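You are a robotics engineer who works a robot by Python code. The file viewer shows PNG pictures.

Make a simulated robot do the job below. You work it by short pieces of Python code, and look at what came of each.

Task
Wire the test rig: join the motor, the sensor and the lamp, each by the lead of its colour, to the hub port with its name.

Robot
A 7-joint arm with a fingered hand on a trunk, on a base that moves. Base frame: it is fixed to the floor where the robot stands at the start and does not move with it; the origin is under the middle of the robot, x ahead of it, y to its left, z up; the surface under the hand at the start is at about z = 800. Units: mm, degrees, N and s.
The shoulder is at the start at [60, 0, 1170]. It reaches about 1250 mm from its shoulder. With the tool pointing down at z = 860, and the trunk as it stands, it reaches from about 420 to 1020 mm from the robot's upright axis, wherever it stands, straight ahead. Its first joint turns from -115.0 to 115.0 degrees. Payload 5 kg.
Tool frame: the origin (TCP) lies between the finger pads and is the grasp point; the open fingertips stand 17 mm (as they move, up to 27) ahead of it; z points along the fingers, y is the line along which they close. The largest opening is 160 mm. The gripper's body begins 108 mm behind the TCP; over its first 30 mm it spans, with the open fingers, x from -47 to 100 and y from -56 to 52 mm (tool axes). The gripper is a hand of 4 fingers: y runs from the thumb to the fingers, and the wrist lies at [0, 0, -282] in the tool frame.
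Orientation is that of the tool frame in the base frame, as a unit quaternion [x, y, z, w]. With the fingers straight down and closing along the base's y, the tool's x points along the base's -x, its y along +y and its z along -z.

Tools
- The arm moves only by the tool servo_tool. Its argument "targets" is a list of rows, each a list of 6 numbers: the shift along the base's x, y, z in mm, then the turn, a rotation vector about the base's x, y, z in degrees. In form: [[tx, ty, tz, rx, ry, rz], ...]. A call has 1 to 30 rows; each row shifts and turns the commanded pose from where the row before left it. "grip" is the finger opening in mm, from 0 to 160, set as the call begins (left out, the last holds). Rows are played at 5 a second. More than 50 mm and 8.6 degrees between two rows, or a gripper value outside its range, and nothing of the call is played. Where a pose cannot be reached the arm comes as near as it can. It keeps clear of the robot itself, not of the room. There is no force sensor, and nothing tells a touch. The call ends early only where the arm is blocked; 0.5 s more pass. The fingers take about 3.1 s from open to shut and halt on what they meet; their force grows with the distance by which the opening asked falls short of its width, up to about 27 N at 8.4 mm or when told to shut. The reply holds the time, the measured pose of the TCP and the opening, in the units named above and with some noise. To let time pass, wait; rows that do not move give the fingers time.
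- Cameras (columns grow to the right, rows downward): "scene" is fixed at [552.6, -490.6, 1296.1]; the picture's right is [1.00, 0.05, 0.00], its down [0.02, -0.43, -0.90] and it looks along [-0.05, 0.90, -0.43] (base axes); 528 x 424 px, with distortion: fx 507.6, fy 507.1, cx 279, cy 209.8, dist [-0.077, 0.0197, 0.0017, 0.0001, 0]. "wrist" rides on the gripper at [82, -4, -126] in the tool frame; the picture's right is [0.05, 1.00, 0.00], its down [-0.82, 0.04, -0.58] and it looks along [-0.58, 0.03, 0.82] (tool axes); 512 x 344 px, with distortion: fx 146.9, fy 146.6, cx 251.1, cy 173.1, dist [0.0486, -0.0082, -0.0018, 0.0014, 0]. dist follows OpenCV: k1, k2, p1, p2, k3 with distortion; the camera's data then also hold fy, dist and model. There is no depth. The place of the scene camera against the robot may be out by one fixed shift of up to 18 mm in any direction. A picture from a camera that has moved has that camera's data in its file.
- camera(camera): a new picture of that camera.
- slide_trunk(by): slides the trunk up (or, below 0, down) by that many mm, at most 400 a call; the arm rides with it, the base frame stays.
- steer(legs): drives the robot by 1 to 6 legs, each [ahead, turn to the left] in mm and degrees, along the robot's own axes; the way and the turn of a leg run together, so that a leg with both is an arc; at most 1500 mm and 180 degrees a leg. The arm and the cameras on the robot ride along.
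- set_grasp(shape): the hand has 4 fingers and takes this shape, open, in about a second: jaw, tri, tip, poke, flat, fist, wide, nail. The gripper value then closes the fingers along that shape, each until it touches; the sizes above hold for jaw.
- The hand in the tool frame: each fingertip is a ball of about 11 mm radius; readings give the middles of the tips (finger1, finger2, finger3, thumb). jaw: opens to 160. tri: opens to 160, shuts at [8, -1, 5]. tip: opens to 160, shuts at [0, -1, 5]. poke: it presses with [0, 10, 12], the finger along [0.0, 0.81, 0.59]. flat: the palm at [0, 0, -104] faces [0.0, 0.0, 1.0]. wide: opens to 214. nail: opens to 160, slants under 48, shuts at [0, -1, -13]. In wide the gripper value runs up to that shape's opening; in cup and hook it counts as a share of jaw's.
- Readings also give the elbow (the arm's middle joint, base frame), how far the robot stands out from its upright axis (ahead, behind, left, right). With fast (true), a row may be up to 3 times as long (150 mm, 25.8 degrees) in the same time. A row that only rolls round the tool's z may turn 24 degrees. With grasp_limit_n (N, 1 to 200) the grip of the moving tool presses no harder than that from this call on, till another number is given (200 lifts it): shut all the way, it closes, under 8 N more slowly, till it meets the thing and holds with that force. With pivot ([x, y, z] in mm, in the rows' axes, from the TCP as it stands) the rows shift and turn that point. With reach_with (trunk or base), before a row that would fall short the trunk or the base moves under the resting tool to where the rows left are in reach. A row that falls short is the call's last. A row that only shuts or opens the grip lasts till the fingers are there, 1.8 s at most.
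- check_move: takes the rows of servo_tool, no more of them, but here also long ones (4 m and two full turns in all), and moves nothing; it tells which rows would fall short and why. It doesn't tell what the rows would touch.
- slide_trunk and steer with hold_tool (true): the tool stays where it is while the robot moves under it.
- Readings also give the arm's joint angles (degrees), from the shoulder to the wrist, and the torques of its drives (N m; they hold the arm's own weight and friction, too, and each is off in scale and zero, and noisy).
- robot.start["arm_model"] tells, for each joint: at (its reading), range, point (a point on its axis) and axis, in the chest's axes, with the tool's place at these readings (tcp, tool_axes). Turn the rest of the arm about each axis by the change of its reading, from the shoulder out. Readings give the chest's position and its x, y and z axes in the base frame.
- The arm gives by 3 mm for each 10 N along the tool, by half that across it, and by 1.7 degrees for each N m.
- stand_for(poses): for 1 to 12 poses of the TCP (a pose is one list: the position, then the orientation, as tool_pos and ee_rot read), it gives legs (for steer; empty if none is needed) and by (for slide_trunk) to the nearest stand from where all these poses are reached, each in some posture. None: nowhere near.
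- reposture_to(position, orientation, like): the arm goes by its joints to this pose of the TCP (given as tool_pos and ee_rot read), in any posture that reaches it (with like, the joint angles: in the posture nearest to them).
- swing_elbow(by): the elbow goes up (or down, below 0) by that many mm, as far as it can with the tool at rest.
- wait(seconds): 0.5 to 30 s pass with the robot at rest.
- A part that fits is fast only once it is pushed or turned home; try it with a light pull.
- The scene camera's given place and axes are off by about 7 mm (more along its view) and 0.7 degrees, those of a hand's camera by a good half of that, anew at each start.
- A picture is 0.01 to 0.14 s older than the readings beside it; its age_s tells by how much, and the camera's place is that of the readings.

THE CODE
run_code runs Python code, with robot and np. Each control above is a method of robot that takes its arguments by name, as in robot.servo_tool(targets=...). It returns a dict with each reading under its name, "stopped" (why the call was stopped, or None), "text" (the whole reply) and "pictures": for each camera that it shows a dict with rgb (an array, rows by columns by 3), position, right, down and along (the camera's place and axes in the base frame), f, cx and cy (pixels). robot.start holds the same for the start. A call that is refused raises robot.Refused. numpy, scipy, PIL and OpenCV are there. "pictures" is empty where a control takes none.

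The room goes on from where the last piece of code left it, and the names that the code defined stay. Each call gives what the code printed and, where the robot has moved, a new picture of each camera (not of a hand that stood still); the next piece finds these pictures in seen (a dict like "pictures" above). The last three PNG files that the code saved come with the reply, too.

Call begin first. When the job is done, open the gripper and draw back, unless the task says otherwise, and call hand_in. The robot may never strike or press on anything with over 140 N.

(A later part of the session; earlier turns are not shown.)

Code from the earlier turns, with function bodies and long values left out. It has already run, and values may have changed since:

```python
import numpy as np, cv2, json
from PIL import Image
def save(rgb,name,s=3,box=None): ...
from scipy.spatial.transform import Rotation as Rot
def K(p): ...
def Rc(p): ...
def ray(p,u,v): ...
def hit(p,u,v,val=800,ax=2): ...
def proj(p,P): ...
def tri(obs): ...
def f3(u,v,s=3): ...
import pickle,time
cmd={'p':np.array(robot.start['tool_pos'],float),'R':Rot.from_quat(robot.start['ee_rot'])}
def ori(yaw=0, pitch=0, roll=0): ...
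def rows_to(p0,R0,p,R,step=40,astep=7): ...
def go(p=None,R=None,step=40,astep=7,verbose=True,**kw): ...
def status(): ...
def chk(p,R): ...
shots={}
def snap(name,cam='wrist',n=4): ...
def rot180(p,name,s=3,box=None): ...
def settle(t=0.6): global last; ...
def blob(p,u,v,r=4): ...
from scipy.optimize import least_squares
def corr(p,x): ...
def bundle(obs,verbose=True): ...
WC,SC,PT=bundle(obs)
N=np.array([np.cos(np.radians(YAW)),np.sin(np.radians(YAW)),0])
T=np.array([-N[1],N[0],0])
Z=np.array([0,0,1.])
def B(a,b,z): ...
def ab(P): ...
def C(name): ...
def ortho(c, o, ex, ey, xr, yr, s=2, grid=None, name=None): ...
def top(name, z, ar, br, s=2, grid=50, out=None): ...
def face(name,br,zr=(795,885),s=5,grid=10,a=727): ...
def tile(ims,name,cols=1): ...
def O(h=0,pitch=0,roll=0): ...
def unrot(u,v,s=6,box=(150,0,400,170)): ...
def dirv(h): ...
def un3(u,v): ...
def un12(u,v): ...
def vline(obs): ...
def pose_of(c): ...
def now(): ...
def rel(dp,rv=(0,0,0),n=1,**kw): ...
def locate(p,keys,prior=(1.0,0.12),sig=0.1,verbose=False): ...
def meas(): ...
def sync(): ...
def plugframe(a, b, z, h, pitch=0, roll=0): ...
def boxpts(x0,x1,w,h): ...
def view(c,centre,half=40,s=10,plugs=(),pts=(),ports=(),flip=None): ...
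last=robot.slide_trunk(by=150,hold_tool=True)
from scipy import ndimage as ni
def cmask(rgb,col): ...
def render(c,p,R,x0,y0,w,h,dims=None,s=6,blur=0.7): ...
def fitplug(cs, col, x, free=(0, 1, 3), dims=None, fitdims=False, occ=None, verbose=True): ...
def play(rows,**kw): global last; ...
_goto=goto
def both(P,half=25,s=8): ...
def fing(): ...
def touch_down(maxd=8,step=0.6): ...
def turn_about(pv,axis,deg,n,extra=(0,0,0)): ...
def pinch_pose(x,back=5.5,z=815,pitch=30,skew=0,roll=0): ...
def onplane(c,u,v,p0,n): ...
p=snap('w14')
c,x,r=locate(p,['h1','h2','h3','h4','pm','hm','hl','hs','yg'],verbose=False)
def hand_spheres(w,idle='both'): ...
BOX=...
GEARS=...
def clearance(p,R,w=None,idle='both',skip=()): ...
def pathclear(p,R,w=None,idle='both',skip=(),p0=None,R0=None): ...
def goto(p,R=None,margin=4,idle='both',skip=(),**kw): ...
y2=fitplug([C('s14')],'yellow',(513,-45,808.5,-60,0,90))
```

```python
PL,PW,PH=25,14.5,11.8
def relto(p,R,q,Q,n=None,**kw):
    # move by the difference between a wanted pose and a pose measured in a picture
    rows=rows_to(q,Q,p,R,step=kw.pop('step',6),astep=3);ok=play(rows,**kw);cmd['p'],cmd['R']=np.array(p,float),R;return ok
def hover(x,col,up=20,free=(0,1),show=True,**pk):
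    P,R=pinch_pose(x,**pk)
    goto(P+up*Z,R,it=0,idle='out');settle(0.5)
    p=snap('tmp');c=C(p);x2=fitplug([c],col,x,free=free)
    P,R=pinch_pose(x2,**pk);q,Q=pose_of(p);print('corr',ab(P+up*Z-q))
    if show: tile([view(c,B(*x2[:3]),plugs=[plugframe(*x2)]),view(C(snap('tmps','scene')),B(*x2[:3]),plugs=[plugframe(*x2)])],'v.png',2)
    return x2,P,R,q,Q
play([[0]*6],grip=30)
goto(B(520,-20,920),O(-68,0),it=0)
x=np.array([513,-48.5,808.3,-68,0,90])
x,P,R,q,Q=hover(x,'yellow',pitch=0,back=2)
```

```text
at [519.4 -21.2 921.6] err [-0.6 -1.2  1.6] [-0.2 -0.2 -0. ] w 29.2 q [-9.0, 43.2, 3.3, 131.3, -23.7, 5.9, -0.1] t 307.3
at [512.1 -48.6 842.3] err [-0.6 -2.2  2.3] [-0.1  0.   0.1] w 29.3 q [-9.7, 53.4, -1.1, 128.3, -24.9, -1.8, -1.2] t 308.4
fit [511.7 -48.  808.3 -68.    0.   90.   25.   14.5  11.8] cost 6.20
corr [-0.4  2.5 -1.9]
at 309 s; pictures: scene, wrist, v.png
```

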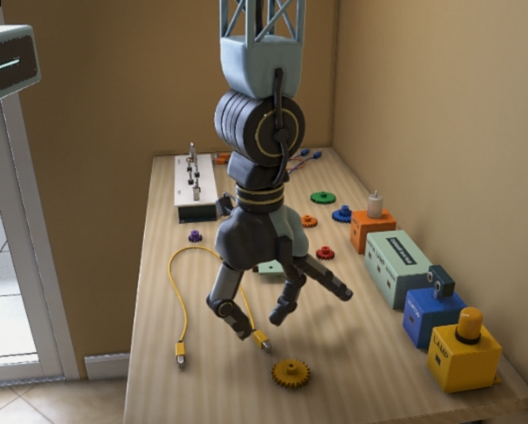

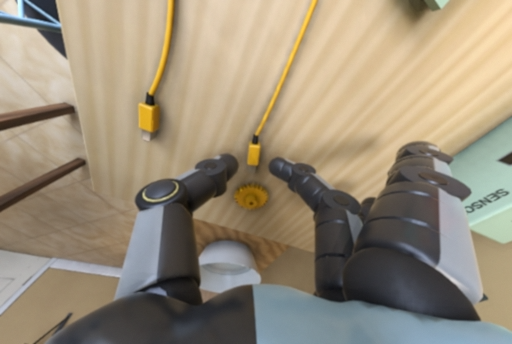

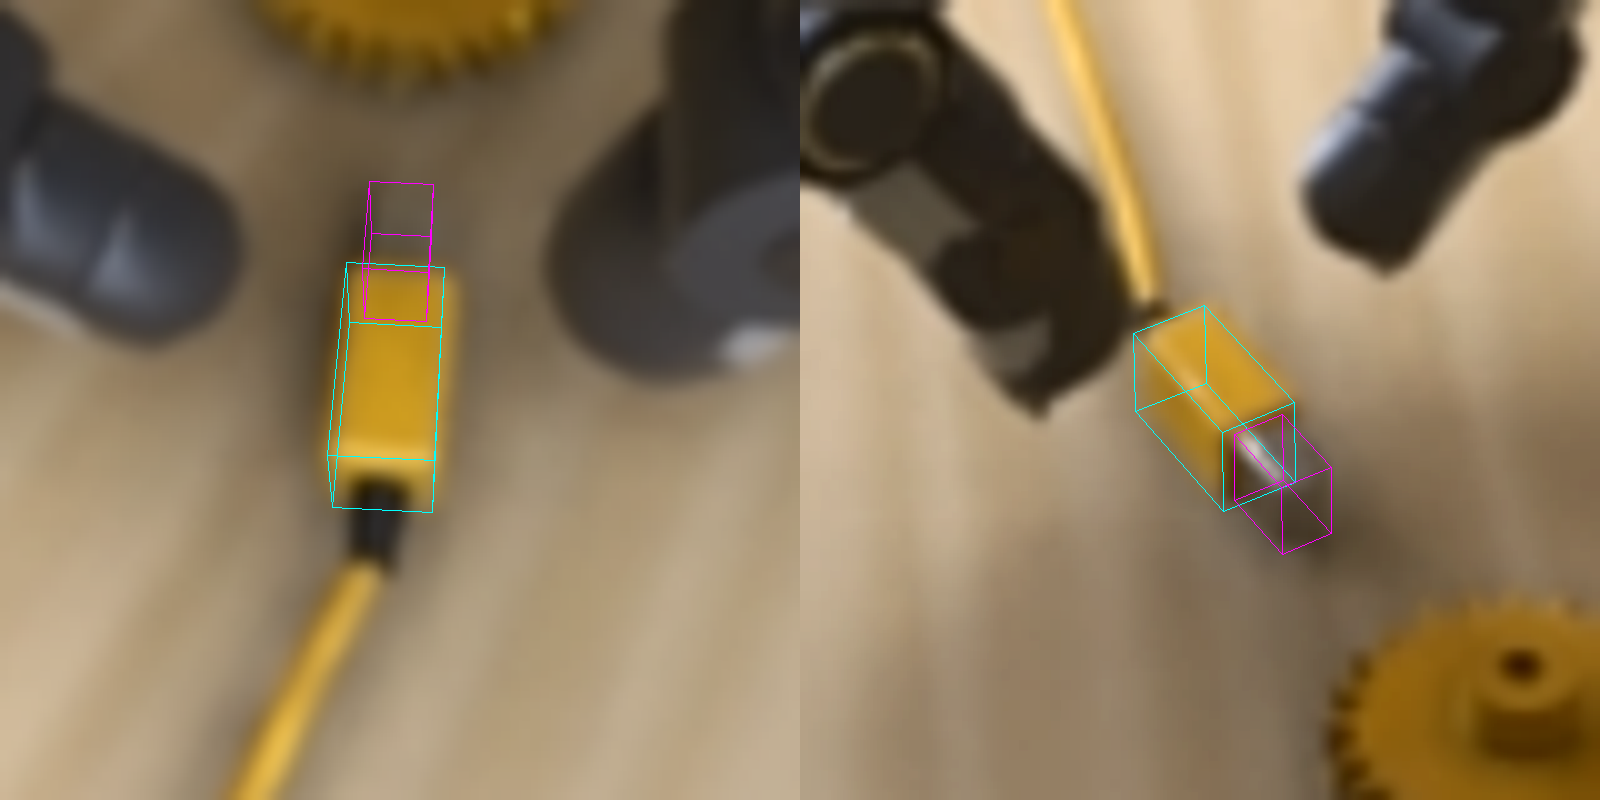

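```python
zt=meas()[0][2];relto(P,R,np.array([q[0],q[1],zt]),Q);settle(0.5);print(ab(meas()[0]),fing())
play([[0]*6],grip=3);rel([0,0,3]);settle(0.5);print(last['fingertips'],last['width'])
p=snap('held0');q,Q=pose_of(p)
ims=[view(C(p),q,pts=[q+Q.apply(last['fingertips'][1]),q+Q.apply(last['fingertips'][3]),q+Q.apply([0,-0.7,5])])]
sync()
goto(B(470,-75,826),O(-80,0),it=0,step=10,margin=2)
goto(B(455,-150,826),O(-88,0),it=0,step=10,margin=2)
settle(0.5);ims.append(view(C(snap('tmps','scene')),B(450,100,803),half=80,s=5));tile(ims,'v.png',2)
```

```text
[512.7 -45.9 818.4] (29.9, (-0.3, 25.2, 5.4), (0.4, -28.1, 4.1))
[[29.4, 109.2, -3.3], [0.0, 12.0, 5.8], [-29.6, 109.4, -2.4], [0.3, -17.1, 3.1]] 8.0
at [471.6 -74.1 825.2] err [ 1.6  0.9 -0.8] [-0.  -0.4  0.1] w 8.0 q [-8.5, 55.6, -3.7, 132.4, -19.8, -8.8, 2.8] t 314.4
Traceback (most recent call last):
  File "code41", line 8, in <module>
    goto(B(455,-150,826),O(-88,0),it=0,step=10,margin=2)
    ~~~~^^^^^^^^^^^^^^^^^^^^^^^^^^^^^^^^^^^^^^^^^^^^^^^^
  File "code39", line 44, in goto
    if c[0]<min(margin,c0-0.5): raise RuntimeError('too close %s'%(c,))
                                ^^^^^^^^^^^^^^^^^^^^^^^^^^^^^^^^^^^^^^^
RuntimeError: too close (-10.1, 'ygear', 'idleI', np.float64(0.3))
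at 314 s; pictures: scene, wrist
```

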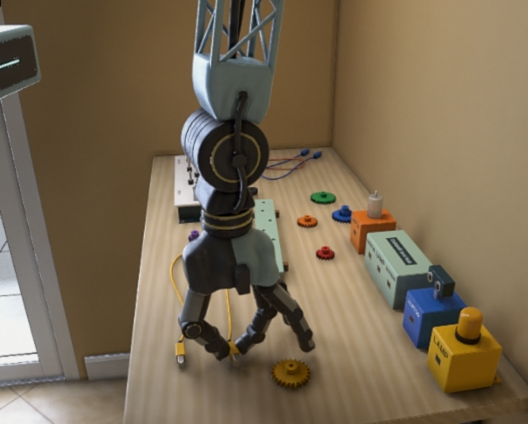

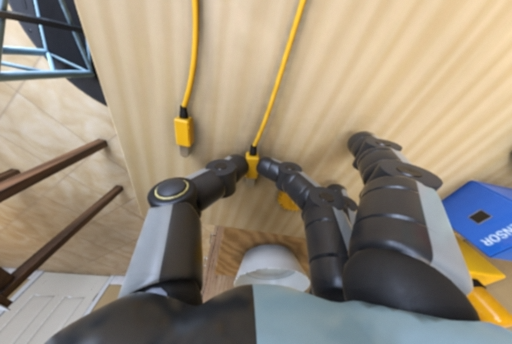

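```python
goto(B(465,-75,848),O(-80,0),it=0,step=10,margin=2)
goto(B(440,-160,850),O(-88,0),it=0,step=10,margin=2)
settle(0.5);ims.append(view(C(snap('tmps','scene')),B(450,100,803),half=80,s=5));tile(ims,'v.png',2)
```

```text
at [464.3 -73.8 848.9] err [-0.7  1.2  0.9] [-0.1  0.   0.2] w 8.0 q [-7.8, 52.5, -3.1, 134.3, -20.1, -7.0, 2.7] t 315.4
at [ 440.1 -159.4  851.9] err [0.1 0.6 1.9] [ 0.1  0.1 -0. ] w 8.1 q [4.5, 52.1, -3.4, 134.7, -23.0, -7.2, 1.3] t 317.7
at 318 s; pictures: scene, wrist, v.png
```

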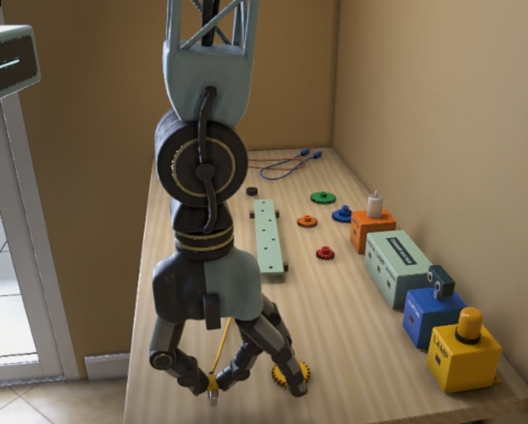

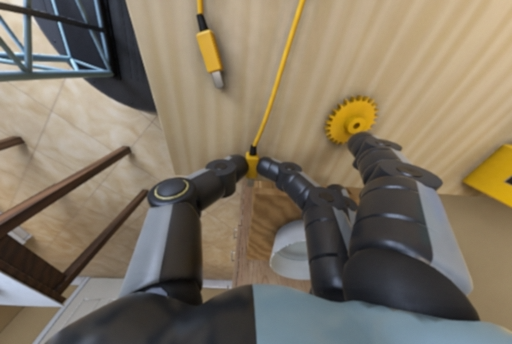

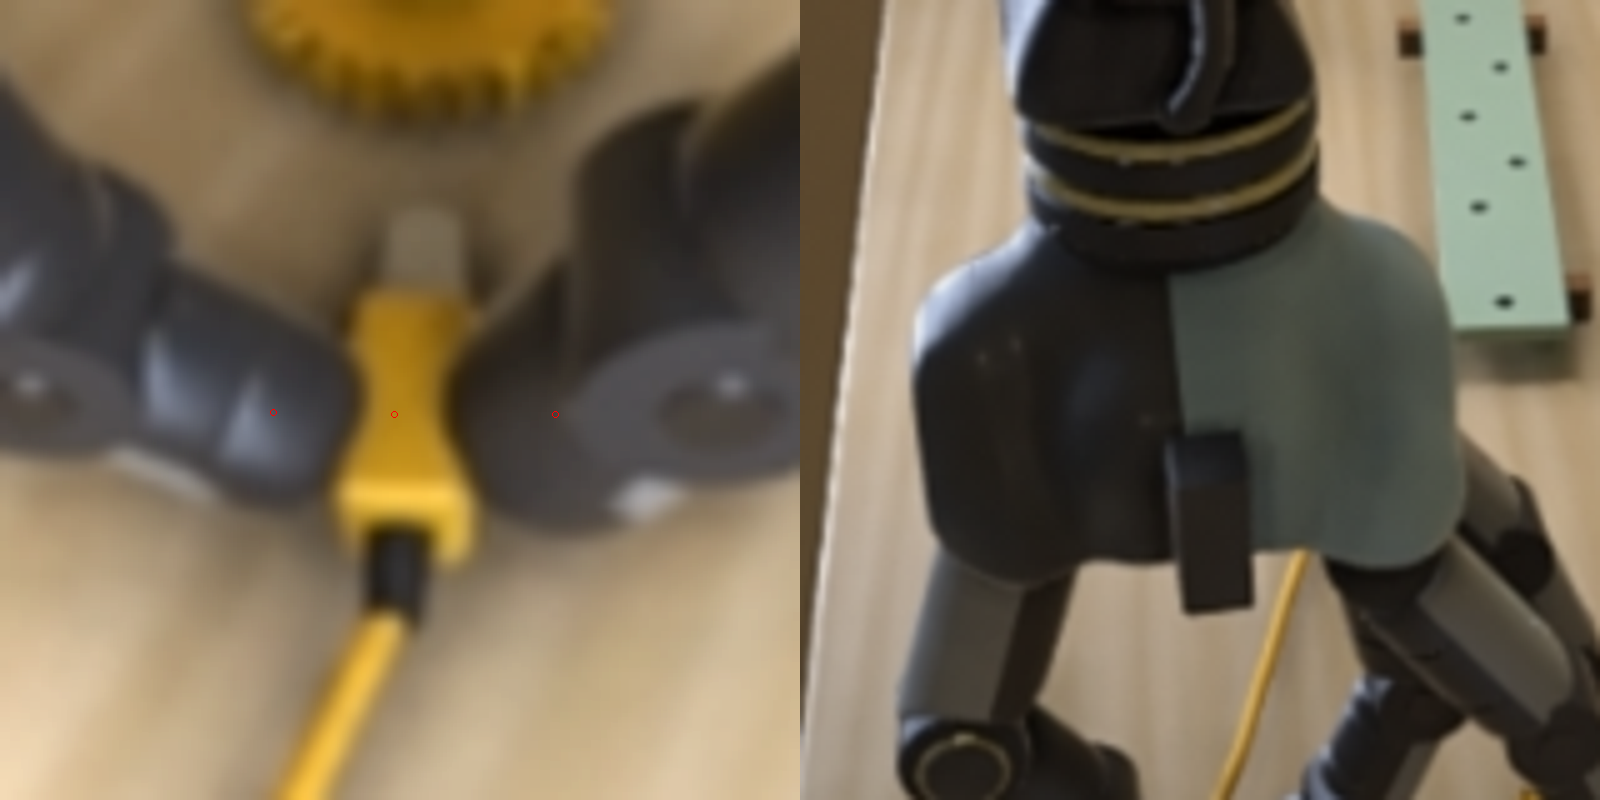

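```python
ims=[]
for P in [B(440,-130,980),B(440,-60,1100),B(440,-30,1230)]:
    goto(P,O(-88,0),it=0,step=25);settle(0.5);ims.append(Image.fromarray(snap('tmps','scene',2)['rgb']).crop((60,0,360,424)).resize((525,742),Image.BICUBIC))
tile(ims,'v.png',3)
```

```text
at [ 440.  -128.2  976.3] err [-0.   1.8 -3.7] [-0.1 -0.  -0.1] w 8.1 q [7.0, 33.7, 3.5, 141.1, -21.3, 5.5, 2.3] t 319.9
at [ 439.3  -61.8 1102.5] err [-0.7 -1.8  2.5] [-0.1 -0.1 -0.1] w 8.1 q [9.1, 15.4, 16.2, 143.0, -11.4, 22.6, 2.2] t 322.2
at [ 442.6  -31.9 1232.1] err [ 2.6 -1.9  2.1] [-0.  -0.1 -0.1] w 8.0 q [10.4, -0.5, 20.8, 137.7, 0.2, 42.7, -4.7] t 324.5
at 325 s; pictures: scene, wrist, v.png
```

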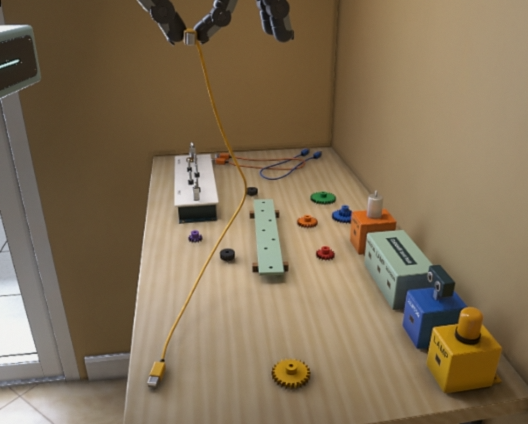

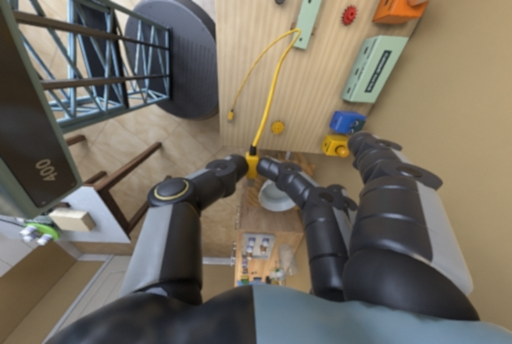

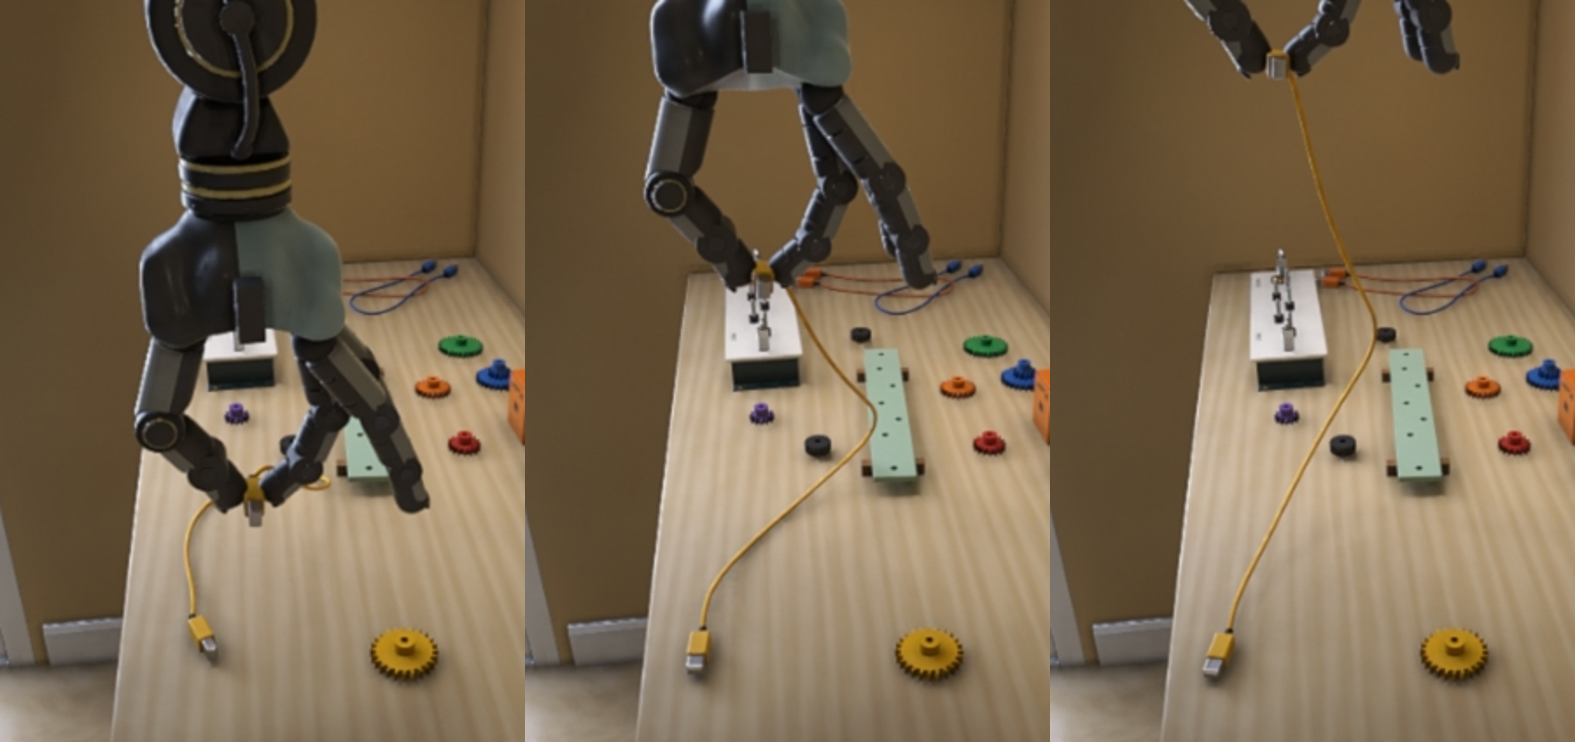

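```python
def sview(box=(100,100,400,424),s=1.75): 
    im=Image.fromarray(snap('tmps','scene',2)['rgb']).crop(box);return im.resize((int(im.width*s),int(im.height*s)),Image.BICUBIC)
ims=[]
for P in [B(500,0,1260),B(510,0,1180),B(510,-10,1080),B(510,-20,1000),B(510,-30,940),B(510,-40,890)]:
    goto(P,O(-88,0),it=0,step=20);settle(0.5);ims.append(sview())
tile(ims,'v.png',3)
```

```text
at [ 497.     2.  1259.3] err [-3.   2.  -0.7] [-0.1  0.1 -0.1] w 8.0 q [7.3, 3.3, 23.1, 129.3, -1.8, 47.8, 2.1] t 326.4
at [ 510.5   -1.1 1181.1] err [ 0.5 -1.1  1.1] [-0.   0.  -0.1] w 8.0 q [7.9, 12.5, 24.7, 131.5, -8.5, 37.5, 8.2] t 328.3
at [ 508.6   -9.4 1078.5] err [-1.4  0.6 -1.5] [-0.1  0.2 -0.2] w 8.0 q [2.6, 23.7, 18.0, 134.3, -17.6, 24.2, 15.2] t 330.5
at [ 509.8  -19.  1001. ] err [-0.2  1.   1. ] [-0.  -0.2 -0.1] w 8.0 q [-3.6, 32.9, 10.0, 134.4, -23.0, 14.0, 19.5] t 332.4
at [510.6 -30.1 940.3] err [ 0.6 -0.1  0.3] [-0.  -0.3 -0.1] w 8.0 q [-7.0, 40.6, 4.3, 133.1, -25.0, 6.7, 20.2] t 334.2
at [509.  -41.6 889.2] err [-1.  -1.6 -0.8] [-0.1  0.2  0.3] w 7.9 q [-8.3, 47.3, 1.3, 131.0, -25.7, 2.2, 19.5] t 335.9
at 336 s; pictures: scene, wrist, v.png
```

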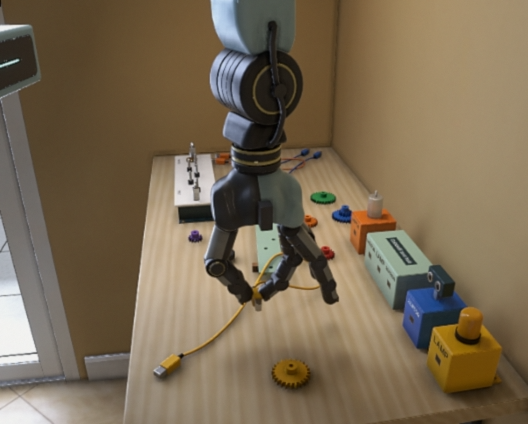

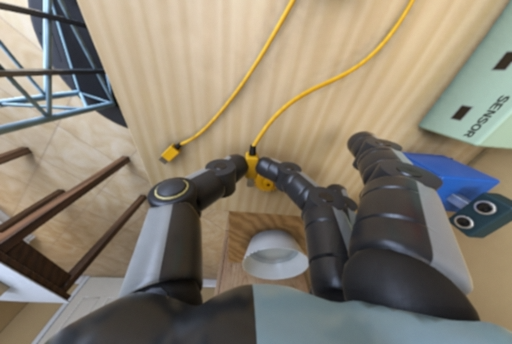

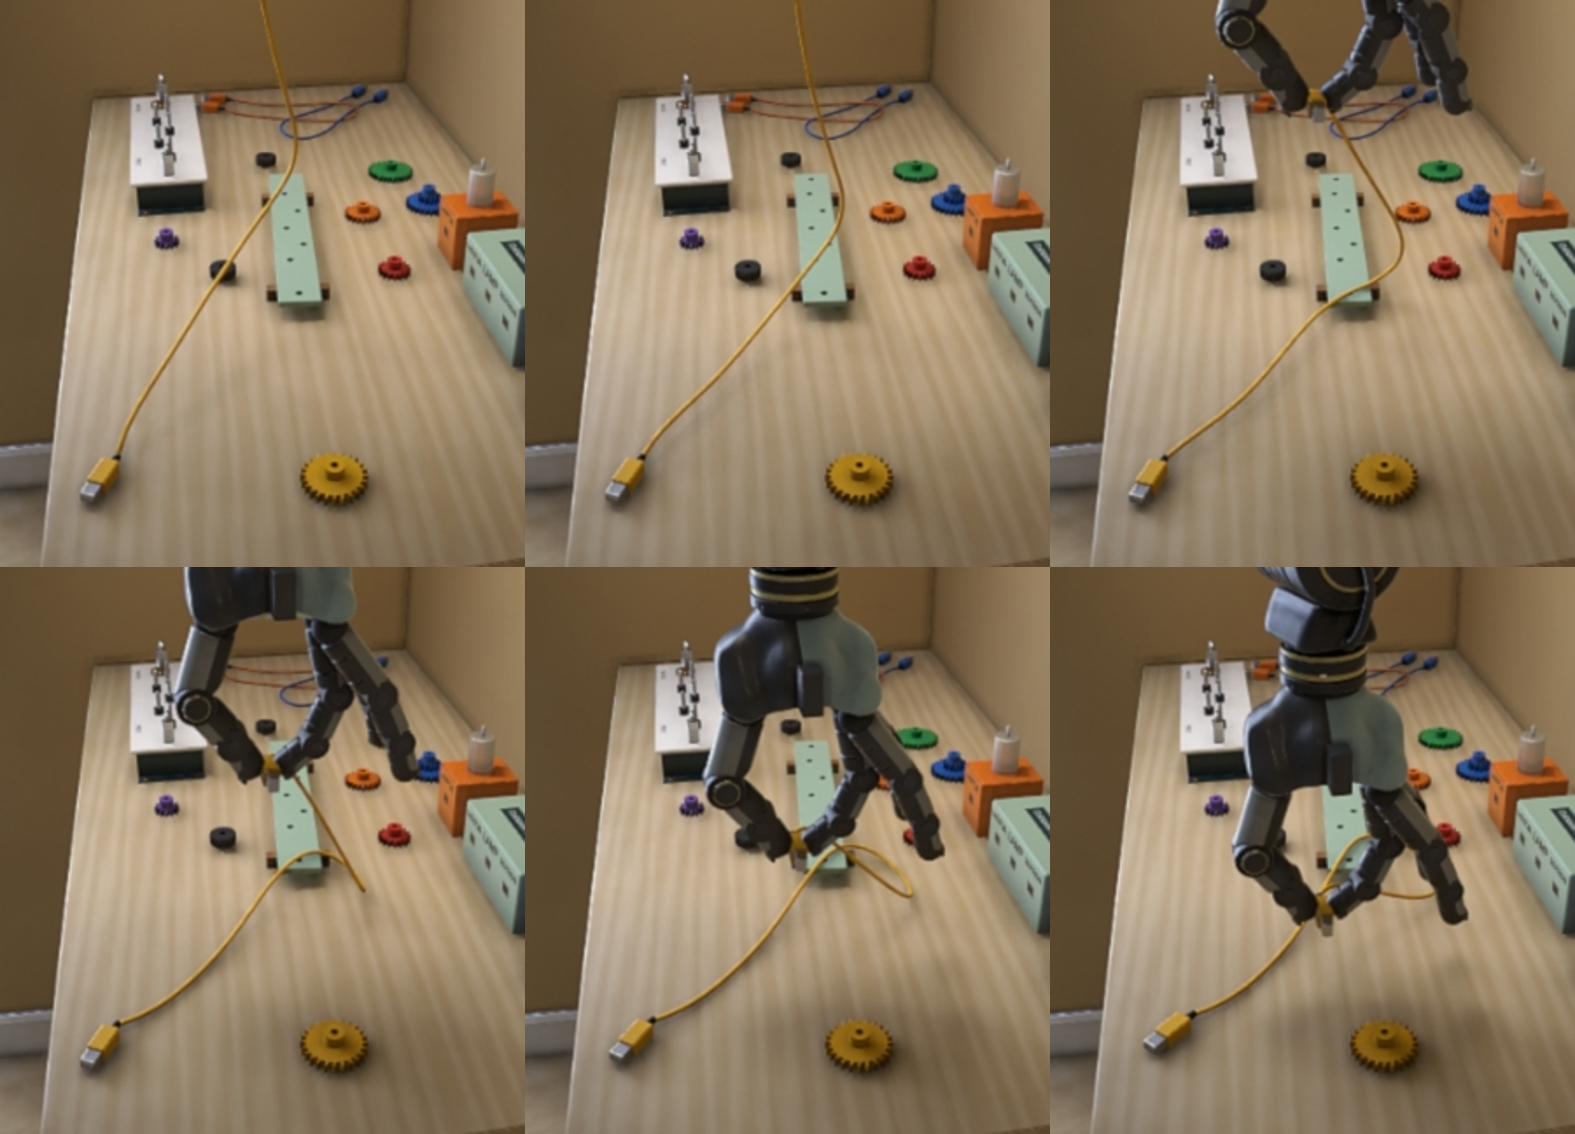

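```python
ims=[]
for P in [B(540,-50,860),B(560,-55,835)]:
    goto(P,O(-88,0),it=0,step=15,margin=1);settle(0.5);ims.append(sview())
sync();rel([0,0,819.5-cmd['p'][2]],n=3);play([[0]*6],grip=30);settle(1);ims.append(sview())
rel([0,0,40],n=4);goto(B(560,0,1050),O(-30,0),it=0);settle(1);ims.append(sview());snap('w15')
tile(ims,'v.png',2);top('w15',803,(330,740),(-150,300),2.5,25,'t.png')
```

```text
at [540.  -51.2 859.8] err [-0.  -1.2 -0.2] [-0.   0.3 -0.1] w 7.7 q [-6.9, 51.6, 1.9, 125.5, -25.7, 3.6, 18.9] t 337.5
at [559.1 -54.  833.6] err [-0.9  1.  -1.4] [-0.1  0.  -0.2] w 7.7 q [-7.0, 55.1, 1.7, 121.8, -25.6, 3.4, 18.7] t 339.1
at [ 561.     1.  1050.5] err [1.  1.  0.5] [-0.   0.5  0.2] w 30.7 q [14.3, 33.7, 34.1, 127.4, -38.5, 29.8, -23.5] t 346.8
at 348 s; pictures: scene, wrist, v.png, t.png
```

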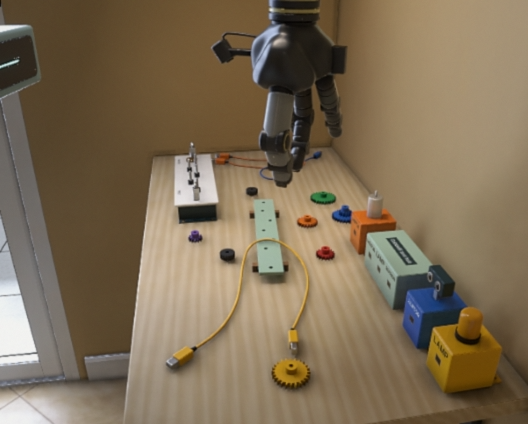

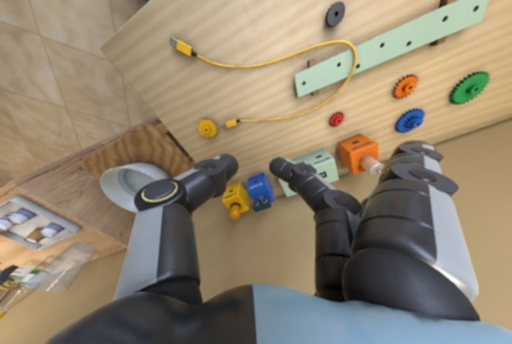

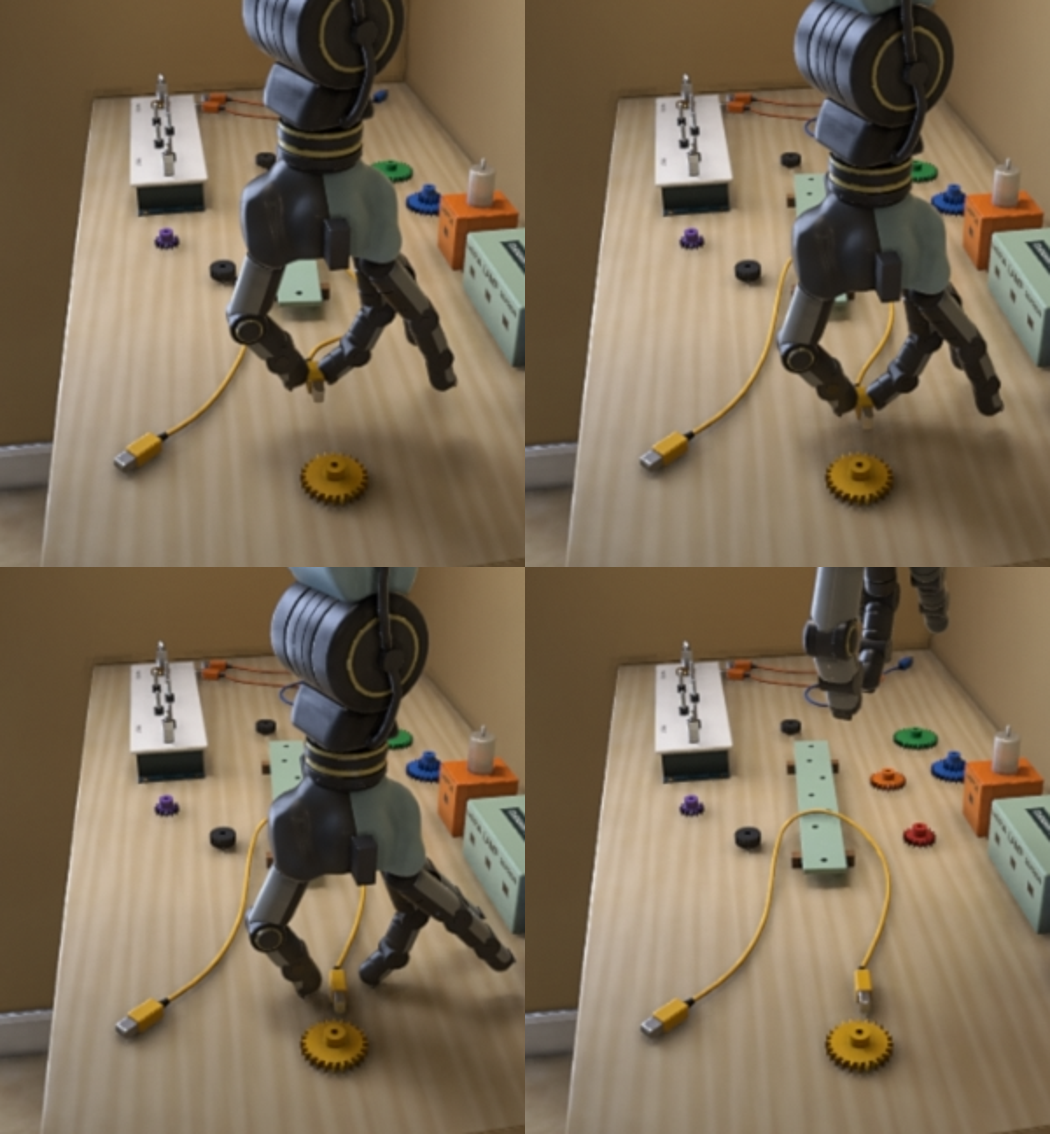

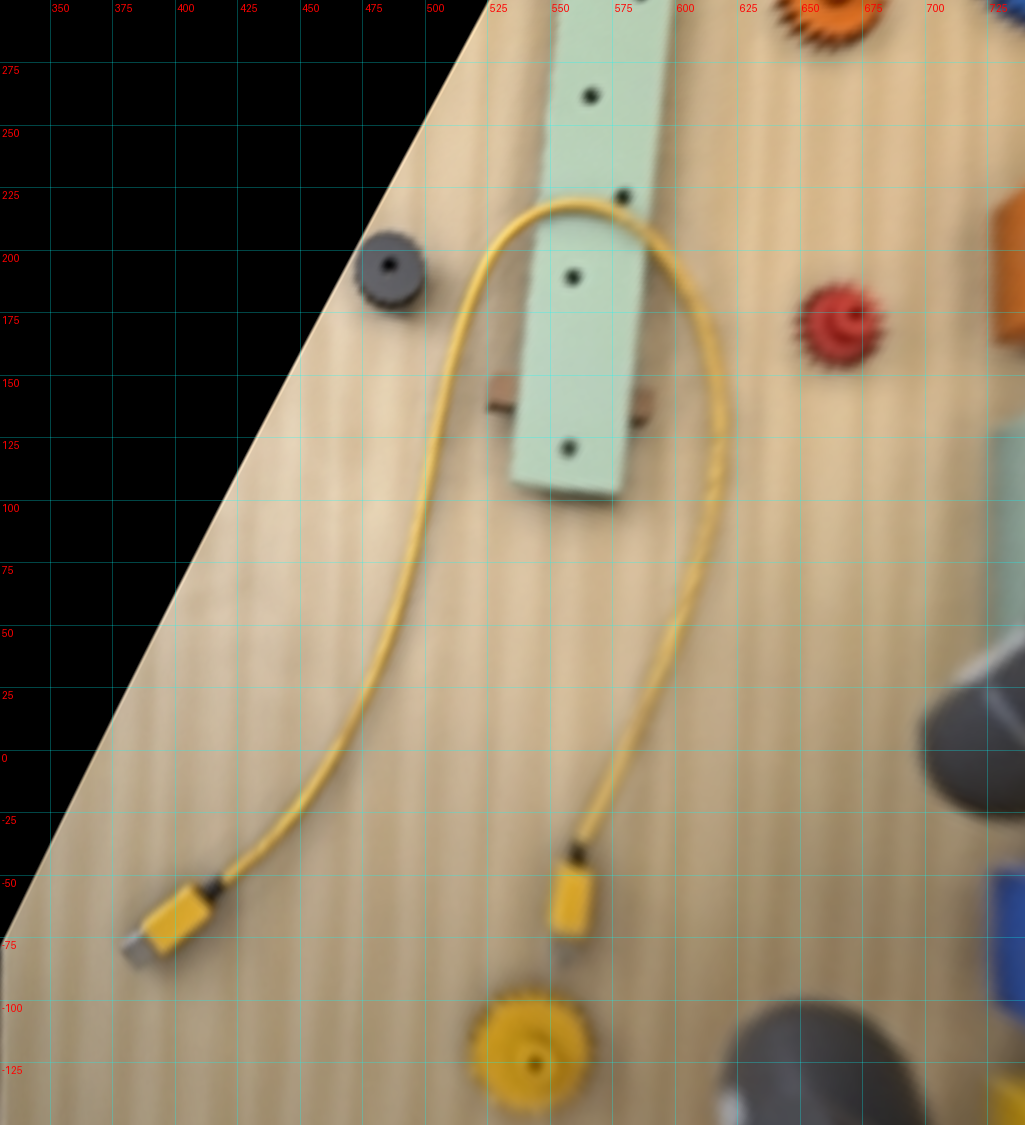

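```python
DIM=np.array([25,14.5,11.8,13,12,8,9.])
FACES=[(0,1,3,2),(4,5,7,6),(0,1,5,4),(2,3,7,6),(0,2,6,4),(1,3,7,5)];FN=np.array([[-1,0,0],[1,0,0],[0,-1,0],[0,1,0],[0,0,-1],[0,0,1.]])
def layers(c,p,R,x0,y0,w,h,D,s=5,blur=0.6,balls=()):
    pl,pw,ph,nl,nw,nh,bl=D;o=R.inv().apply(c['position']-p);items=[]
    def poly(P):
        M=np.zeros((h*s,w*s),np.uint8);q=((proj(c,P)-[x0,y0]+.5)*s-.5)*16
        cv2.fillConvexPoly(M,cv2.convexHull(np.round(q).astype(np.int32)),255,cv2.LINE_AA,4);return M.astype(np.float32)/255
    bx=boxpts(-pl/2,pl/2,pw,ph)
    body=[(i,poly(p+R.apply(bx[list(f)]))) for i,f in enumerate(FACES) if (o-bx[list(f)].mean(0))@FN[i]>0]
    nb=boxpts(pl/2,pl/2+nl-3,nw,nh);tip=boxpts(pl/2+nl-3,pl/2+nl,nw-1,nh-5)[4:]
    nose=[(6,poly(p+R.apply(np.vstack([nb,tip]))))]+[(7+i-2,poly(p+R.apply(nb[list(FACES[i])]))) for i in (2,3,4,5) if (o-nb[list(FACES[i])].mean(0))@FN[i]>0]
    boot=[(11,poly(p+R.apply(np.array([[x,r*np.cos(t),r*np.sin(t)] for x,r in((-pl/2,3.5),(-pl/2-bl,2.7)) for t in np.arange(0,6.28,.5)]))))]
    order=(boot+body+nose) if o[0]>pl/2 else (nose+body+boot) if o[0]<-pl/2 else (nose+boot+body)
    Ls=np.zeros((12,h*s,w*s),np.float32)
    for i,M in order: Ls*=1-M;Ls[i]+=M
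    out=np.array([cv2.resize(cv2.GaussianBlur(L,(0,0),blur*s),(w,h),interpolation=cv2.INTER_AREA) if L.any() else np.zeros((h,w),np.float32) for L in Ls])
    return out
def fine(cs,x,free=(0,1,3),D=None,masks=None,verbose=True,out=False,ring=3,prior=None):
    x=np.array(list(x[:6])+list(DIM if D is None else D),float);free=list(free)
    for outer in range(2):
        W=[]
        for n,c in enumerate(cs):
            p,R=plugframe(*x[:6]);q=proj(c,p+R.apply(boxpts(-22,26,15,12)))
            x0,y0=np.maximum(np.floor(q.min(0)-5).astype(int),0);x1,y1=np.minimum(np.ceil(q.max(0)+5).astype(int),c['rgb'].shape[1::-1]);w,h=x1-x0,y1-y0
            g=c['rgb'][y0:y1,x0:x1].astype(float);L=layers(c,p,R,x0,y0,w,h,x[6:]);tot=L.sum(0)
            wt=ni.binary_dilation(tot>0.5,iterations=ring)
            u,v=proj(c,p+R.apply([-23.5,0,0]))[0];sc=np.linalg.norm(np.diff(proj(c,[p,p+c['right']*3.5]),axis=0))
            Y,X=np.mgrid[y0:y1,x0:x1];wt&=np.hypot(X-u,Y-v)>sc+1.5
            if masks is not None and masks[n] is not None: wt&=~masks[n][y0:y1,x0:x1]
            W.append((c,x0,y0,w,h,g,wt,(X-X.mean())/w,(Y-Y.mean())/h))
        def res(d,imgs=None):
            y=x.copy();y[free]+=d;p,R=plugframe(*y[:6]);r=[]
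            for c,x0,y0,w,h,g,wt,X,Y in W:
                L=layers(c,p,R,x0,y0,w,h,y[6:]);bg=np.clip(1-L.sum(0),0,1)
                A=np.stack(list(L)+[bg,bg*X,bg*Y,bg*X*X,bg*X*Y,bg*Y*Y],-1)
                Aw=A[wt];co=np.linalg.solve(Aw.T@Aw+1e-3*np.eye(A.shape[-1]),Aw.T@g[wt])
                r.append((Aw@co-g[wt]).ravel()/10)
                if imgs is not None: imgs.append(np.clip(np.hstack([g,np.where(wt[...,None],A@co,0)]),0,255).astype(np.uint8))
            return np.concatenate(r+[d*0.1])
        def jac(d):
            J=[]
            for i,k in enumerate(free):
                e=np.zeros(len(d));e[i]=0.3 if k<3 or k>5 else 1.0;J.append((res(d+e)-res(d-e))/(2*e[i]))
            return np.array(J).T
        s=least_squares(res,np.zeros(len(free)),jac=jac,max_nfev=10,loss='soft_l1')
        if outer==1 and out: fine.imgs=[];res(s.x,fine.imgs)
        x[free]+=s.x
    if verbose: print('fine',x,'cost/px %.2f'%(s.cost/len(s.fun)))
    return x[:6]
t=time.time()
for nm in ['w7','w6','w9','w10','s0','w1']:
    print(nm,end=' ');fine([C(nm)],(463.5,-46,808.5,-78.5,0,90))
fine([C('w9')],(463.5,-46,808.5,-78.5,0,90),free=(0,1,3,6,7,8,9,10,11),out=True);i1=fine.imgs[0]
fine([C('w10')],(463.5,-46,808.5,-78.5,0,90),free=(0,1,3,6,7,9,10),out=True);i2=fine.imgs[0]
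print(time.time()-t)
tile([Image.fromarray(i).resize((i.shape[1]*6,i.shape[0]*6),Image.BICUBIC) for i in (i1,i2)],'v.png',1)
```

```text
w7 fine [462.8 -45.4 808.5 -79.    0.   90.   25.   14.5  11.8  13.   12.    8.    9. ] cost/px 0.17
w6 fine [463.7 -44.5 808.5 -79.7   0.   90.   25.   14.5  11.8  13.   12.    8.    9. ] cost/px 0.21
w9 fine [463.2 -46.5 808.5 -77.7   0.   90.   25.   14.5  11.8  13.   12.    8.    9. ] cost/px 1.09
w10 fine [463.2 -44.7 808.5 -76.3   0.   90.   25.   14.5  11.8  13.   12.    8.    9. ] cost/px 0.74
s0 fine [462.9 -47.  808.5 -78.2   0.   90.   25.   14.5  11.8  13.   12.    8.    9. ] cost/px 0.49
w1 fine [463.8 -44.3 808.5 -78.3   0.   90.   25.   14.5  11.8  13.   12.    8.    9. ] cost/px 0.15
fine [463.1 -44.5 808.5 -77.1   0.   90.   24.3  11.7  12.1  15.2   6.    7.6   9. ] cost/px 0.79
fine [461.8 -42.9 808.5 -78.5   0.   90.   23.5  12.3  11.8  15.1   8.    8.    9. ] cost/px 0.47
16.112064361572266
at 348 s; pictures: v.png
```

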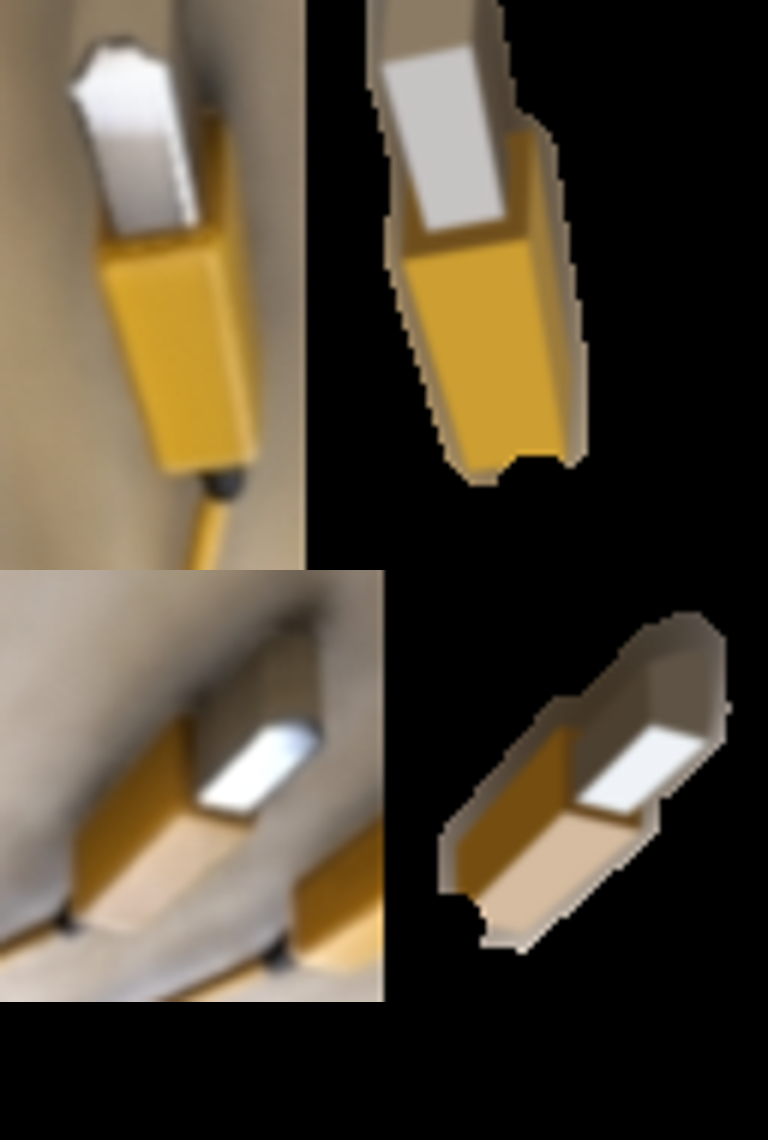

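```python
x=fine([C('w15')],(400,-67,807.5,-141,0,0))
goto(B(440,-40,950),O(-100,0),it=0)
d=dirv(x[3]);goto(B(x[0],x[1],845)+d*45,O(x[3],0),it=0);settle(0.7)
p=snap('w16',n=6);c=C(p);x=fine([c],x,out=True);x1=x.copy()
fine([c],x,free=(0,1,3,6,7,9,10))
d=dirv(x[3]);l=dirv(x[3]+90)
tile([ortho(c,B(x[0],x[1],813),d,l,(-30,35),(-15,15),20,5),ortho(c,B(x[0],x[1],811),d,l,(-30,35),(-15,15),20,5)],'v.png',1)
```

```text
fine [ 403.2  -65.4  807.5 -141.5    0.     0.    25.    14.5   11.8   13.    12.     8.     9. ] cost/px 0.26
at [438.3 -38.6 950.3] err [-1.7  1.4  0.3] [-0.2  0.2 -0.1] w 30.7 q [-9.1, 37.5, 0.1, 142.4, -23.2, 0.4, 29.3] t 350.5
at [369.8 -92.4 843.9] err [ 1.8  1.  -1.1] [ 0.1  0.1 -0.2] w 30.7 q [-2.4, 55.0, -3.5, 144.3, -8.9, -19.3, 47.4] t 352.2
fine [ 401.4  -63.5  807.5 -143.3    0.     0.    25.    14.5   11.8   13.    12.     8.     9. ] cost/px 0.42
fine [ 401.5  -63.4  807.5 -143.5    0.     0.    24.5   13.6   11.8   13.6    7.7    8.     9. ] cost/px 0.31
at 353 s; pictures: scene, wrist, v.png
```

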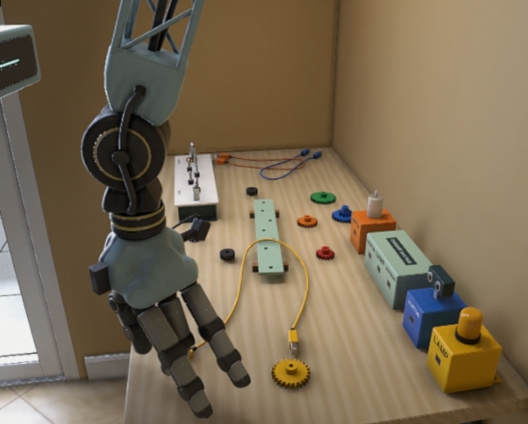

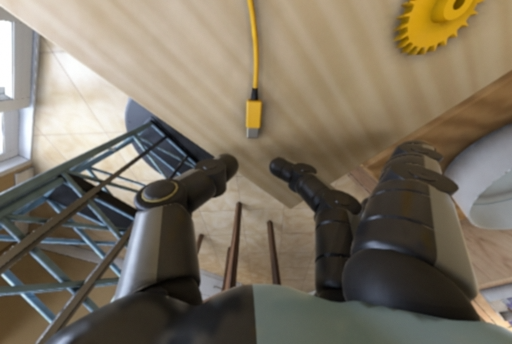

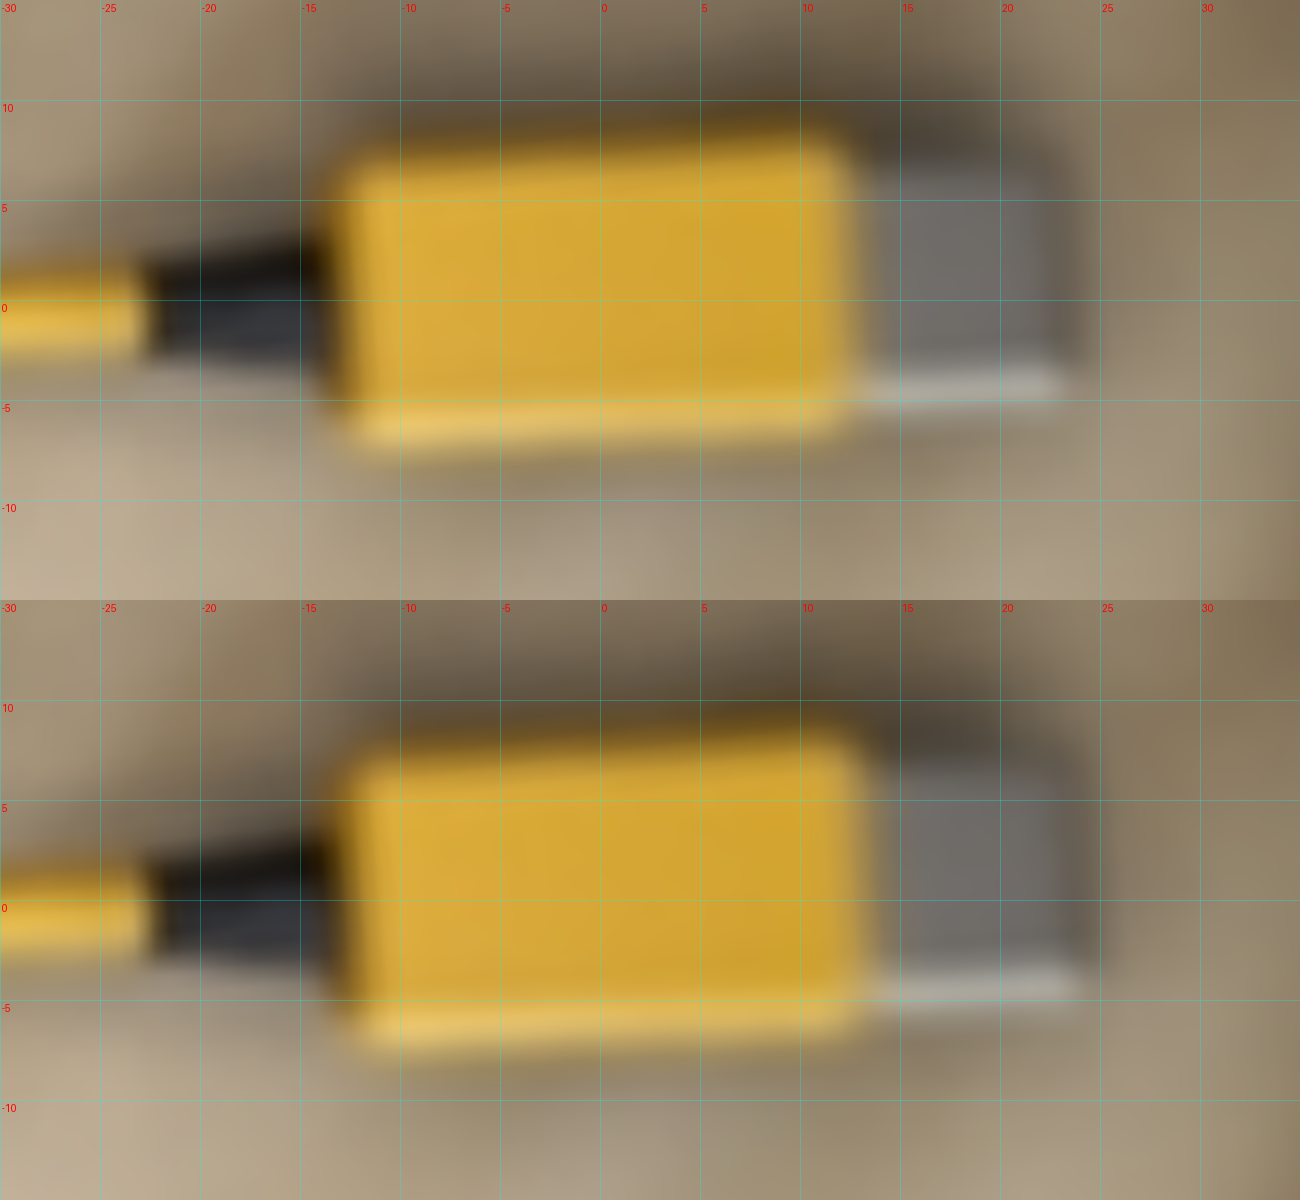

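```python
PL,PW,PH=25,15,12;DIM=np.array([25,15,12,12.5,12,8,9.5])
x=x1.copy();x[3]=-141.2;x[2]=807.5
pk=dict(back=5.5,z=814,pitch=8,skew=14)
P,R=pinch_pose(x,**pk)
goto(P+15*Z,R,it=0,idle='out',margin=2);settle(0.5)
p=snap('tmp');c=C(p);x2=fine([c],x,free=(0,1));P,R=pinch_pose(x2,**pk);q,Q=pose_of(p);zt=meas()[0][2]
relto(P+2.5*Z,R,np.array([q[0],q[1],zt]),Q);settle(0.5)
print(touch_down(5,0.7))
p=snap('pre');q,Q=pose_of(p)
tile([view(C(p),B(*x2[:3]),plugs=[plugframe(*x2)]),view(C(snap('tmps','scene')),B(*x2[:3]),plugs=[plugframe(*x2)])],'v.png',2)
```

```text
at [405.6 -59.6 833.1] err [-0.9  0.2 -0.8] [-0.2 -0.   0.1] w 30.7 q [-19.8, 56.0, -8.6, 137.9, -5.1, -8.6, 43.6] t 354.2
fine [ 402.9  -63.7  807.5 -141.2    0.     0.    25.    15.    12.    12.5   12.     8.     9.5] cost/px 0.21
   [408.3 -57.6 820.9] (30.7, (0.2, 26.1, 5.6), (-0.3, -28.6, 3.5)) [2.72, 0.12, 0.31, -0.27]
   [408.2 -57.6 821. ] (30.7, (0.2, 26.1, 5.6), (-0.3, -28.6, 3.5)) [2.96, 0.06, 0.02, -0.07]
   [408.2 -57.6 821. ] (30.7, (0.2, 26.1, 5.6), (-0.3, -28.6, 3.5)) [2.19, 0.15, 0.02, -0.19]
   [408.9 -57.4 820.5] (30.7, (0.2, 26.1, 5.6), (-0.3, -28.6, 3.5)) [2.27, 0.02, 0.17, -0.09]
   [408.9 -57.1 820. ] (30.7, (0.2, 26.1, 5.6), (-0.3, -28.6, 3.5)) [1.93, -0.12, -0.19, -0.1]
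   [409.1 -57.  819.4] (30.7, (0.2, 26.1, 5.6), (-0.3, -28.6, 3.5)) [2.36, -0.11, 0.23, -0.15]
   [409.  -56.7 819.1] (30.7, (0.2, 26.1, 5.6), (-0.3, -28.6, 3.5)) [2.32, -0.01, 0.0, -0.04]
   [408.6 -56.8 819.1] (28.8, (-0.1, 25.2, 6.0), (0.2, -26.9, 4.1)) [1.47, 0.03, -0.25, 0.15]
True
at 359 s; pictures: scene, wrist, v.png
```

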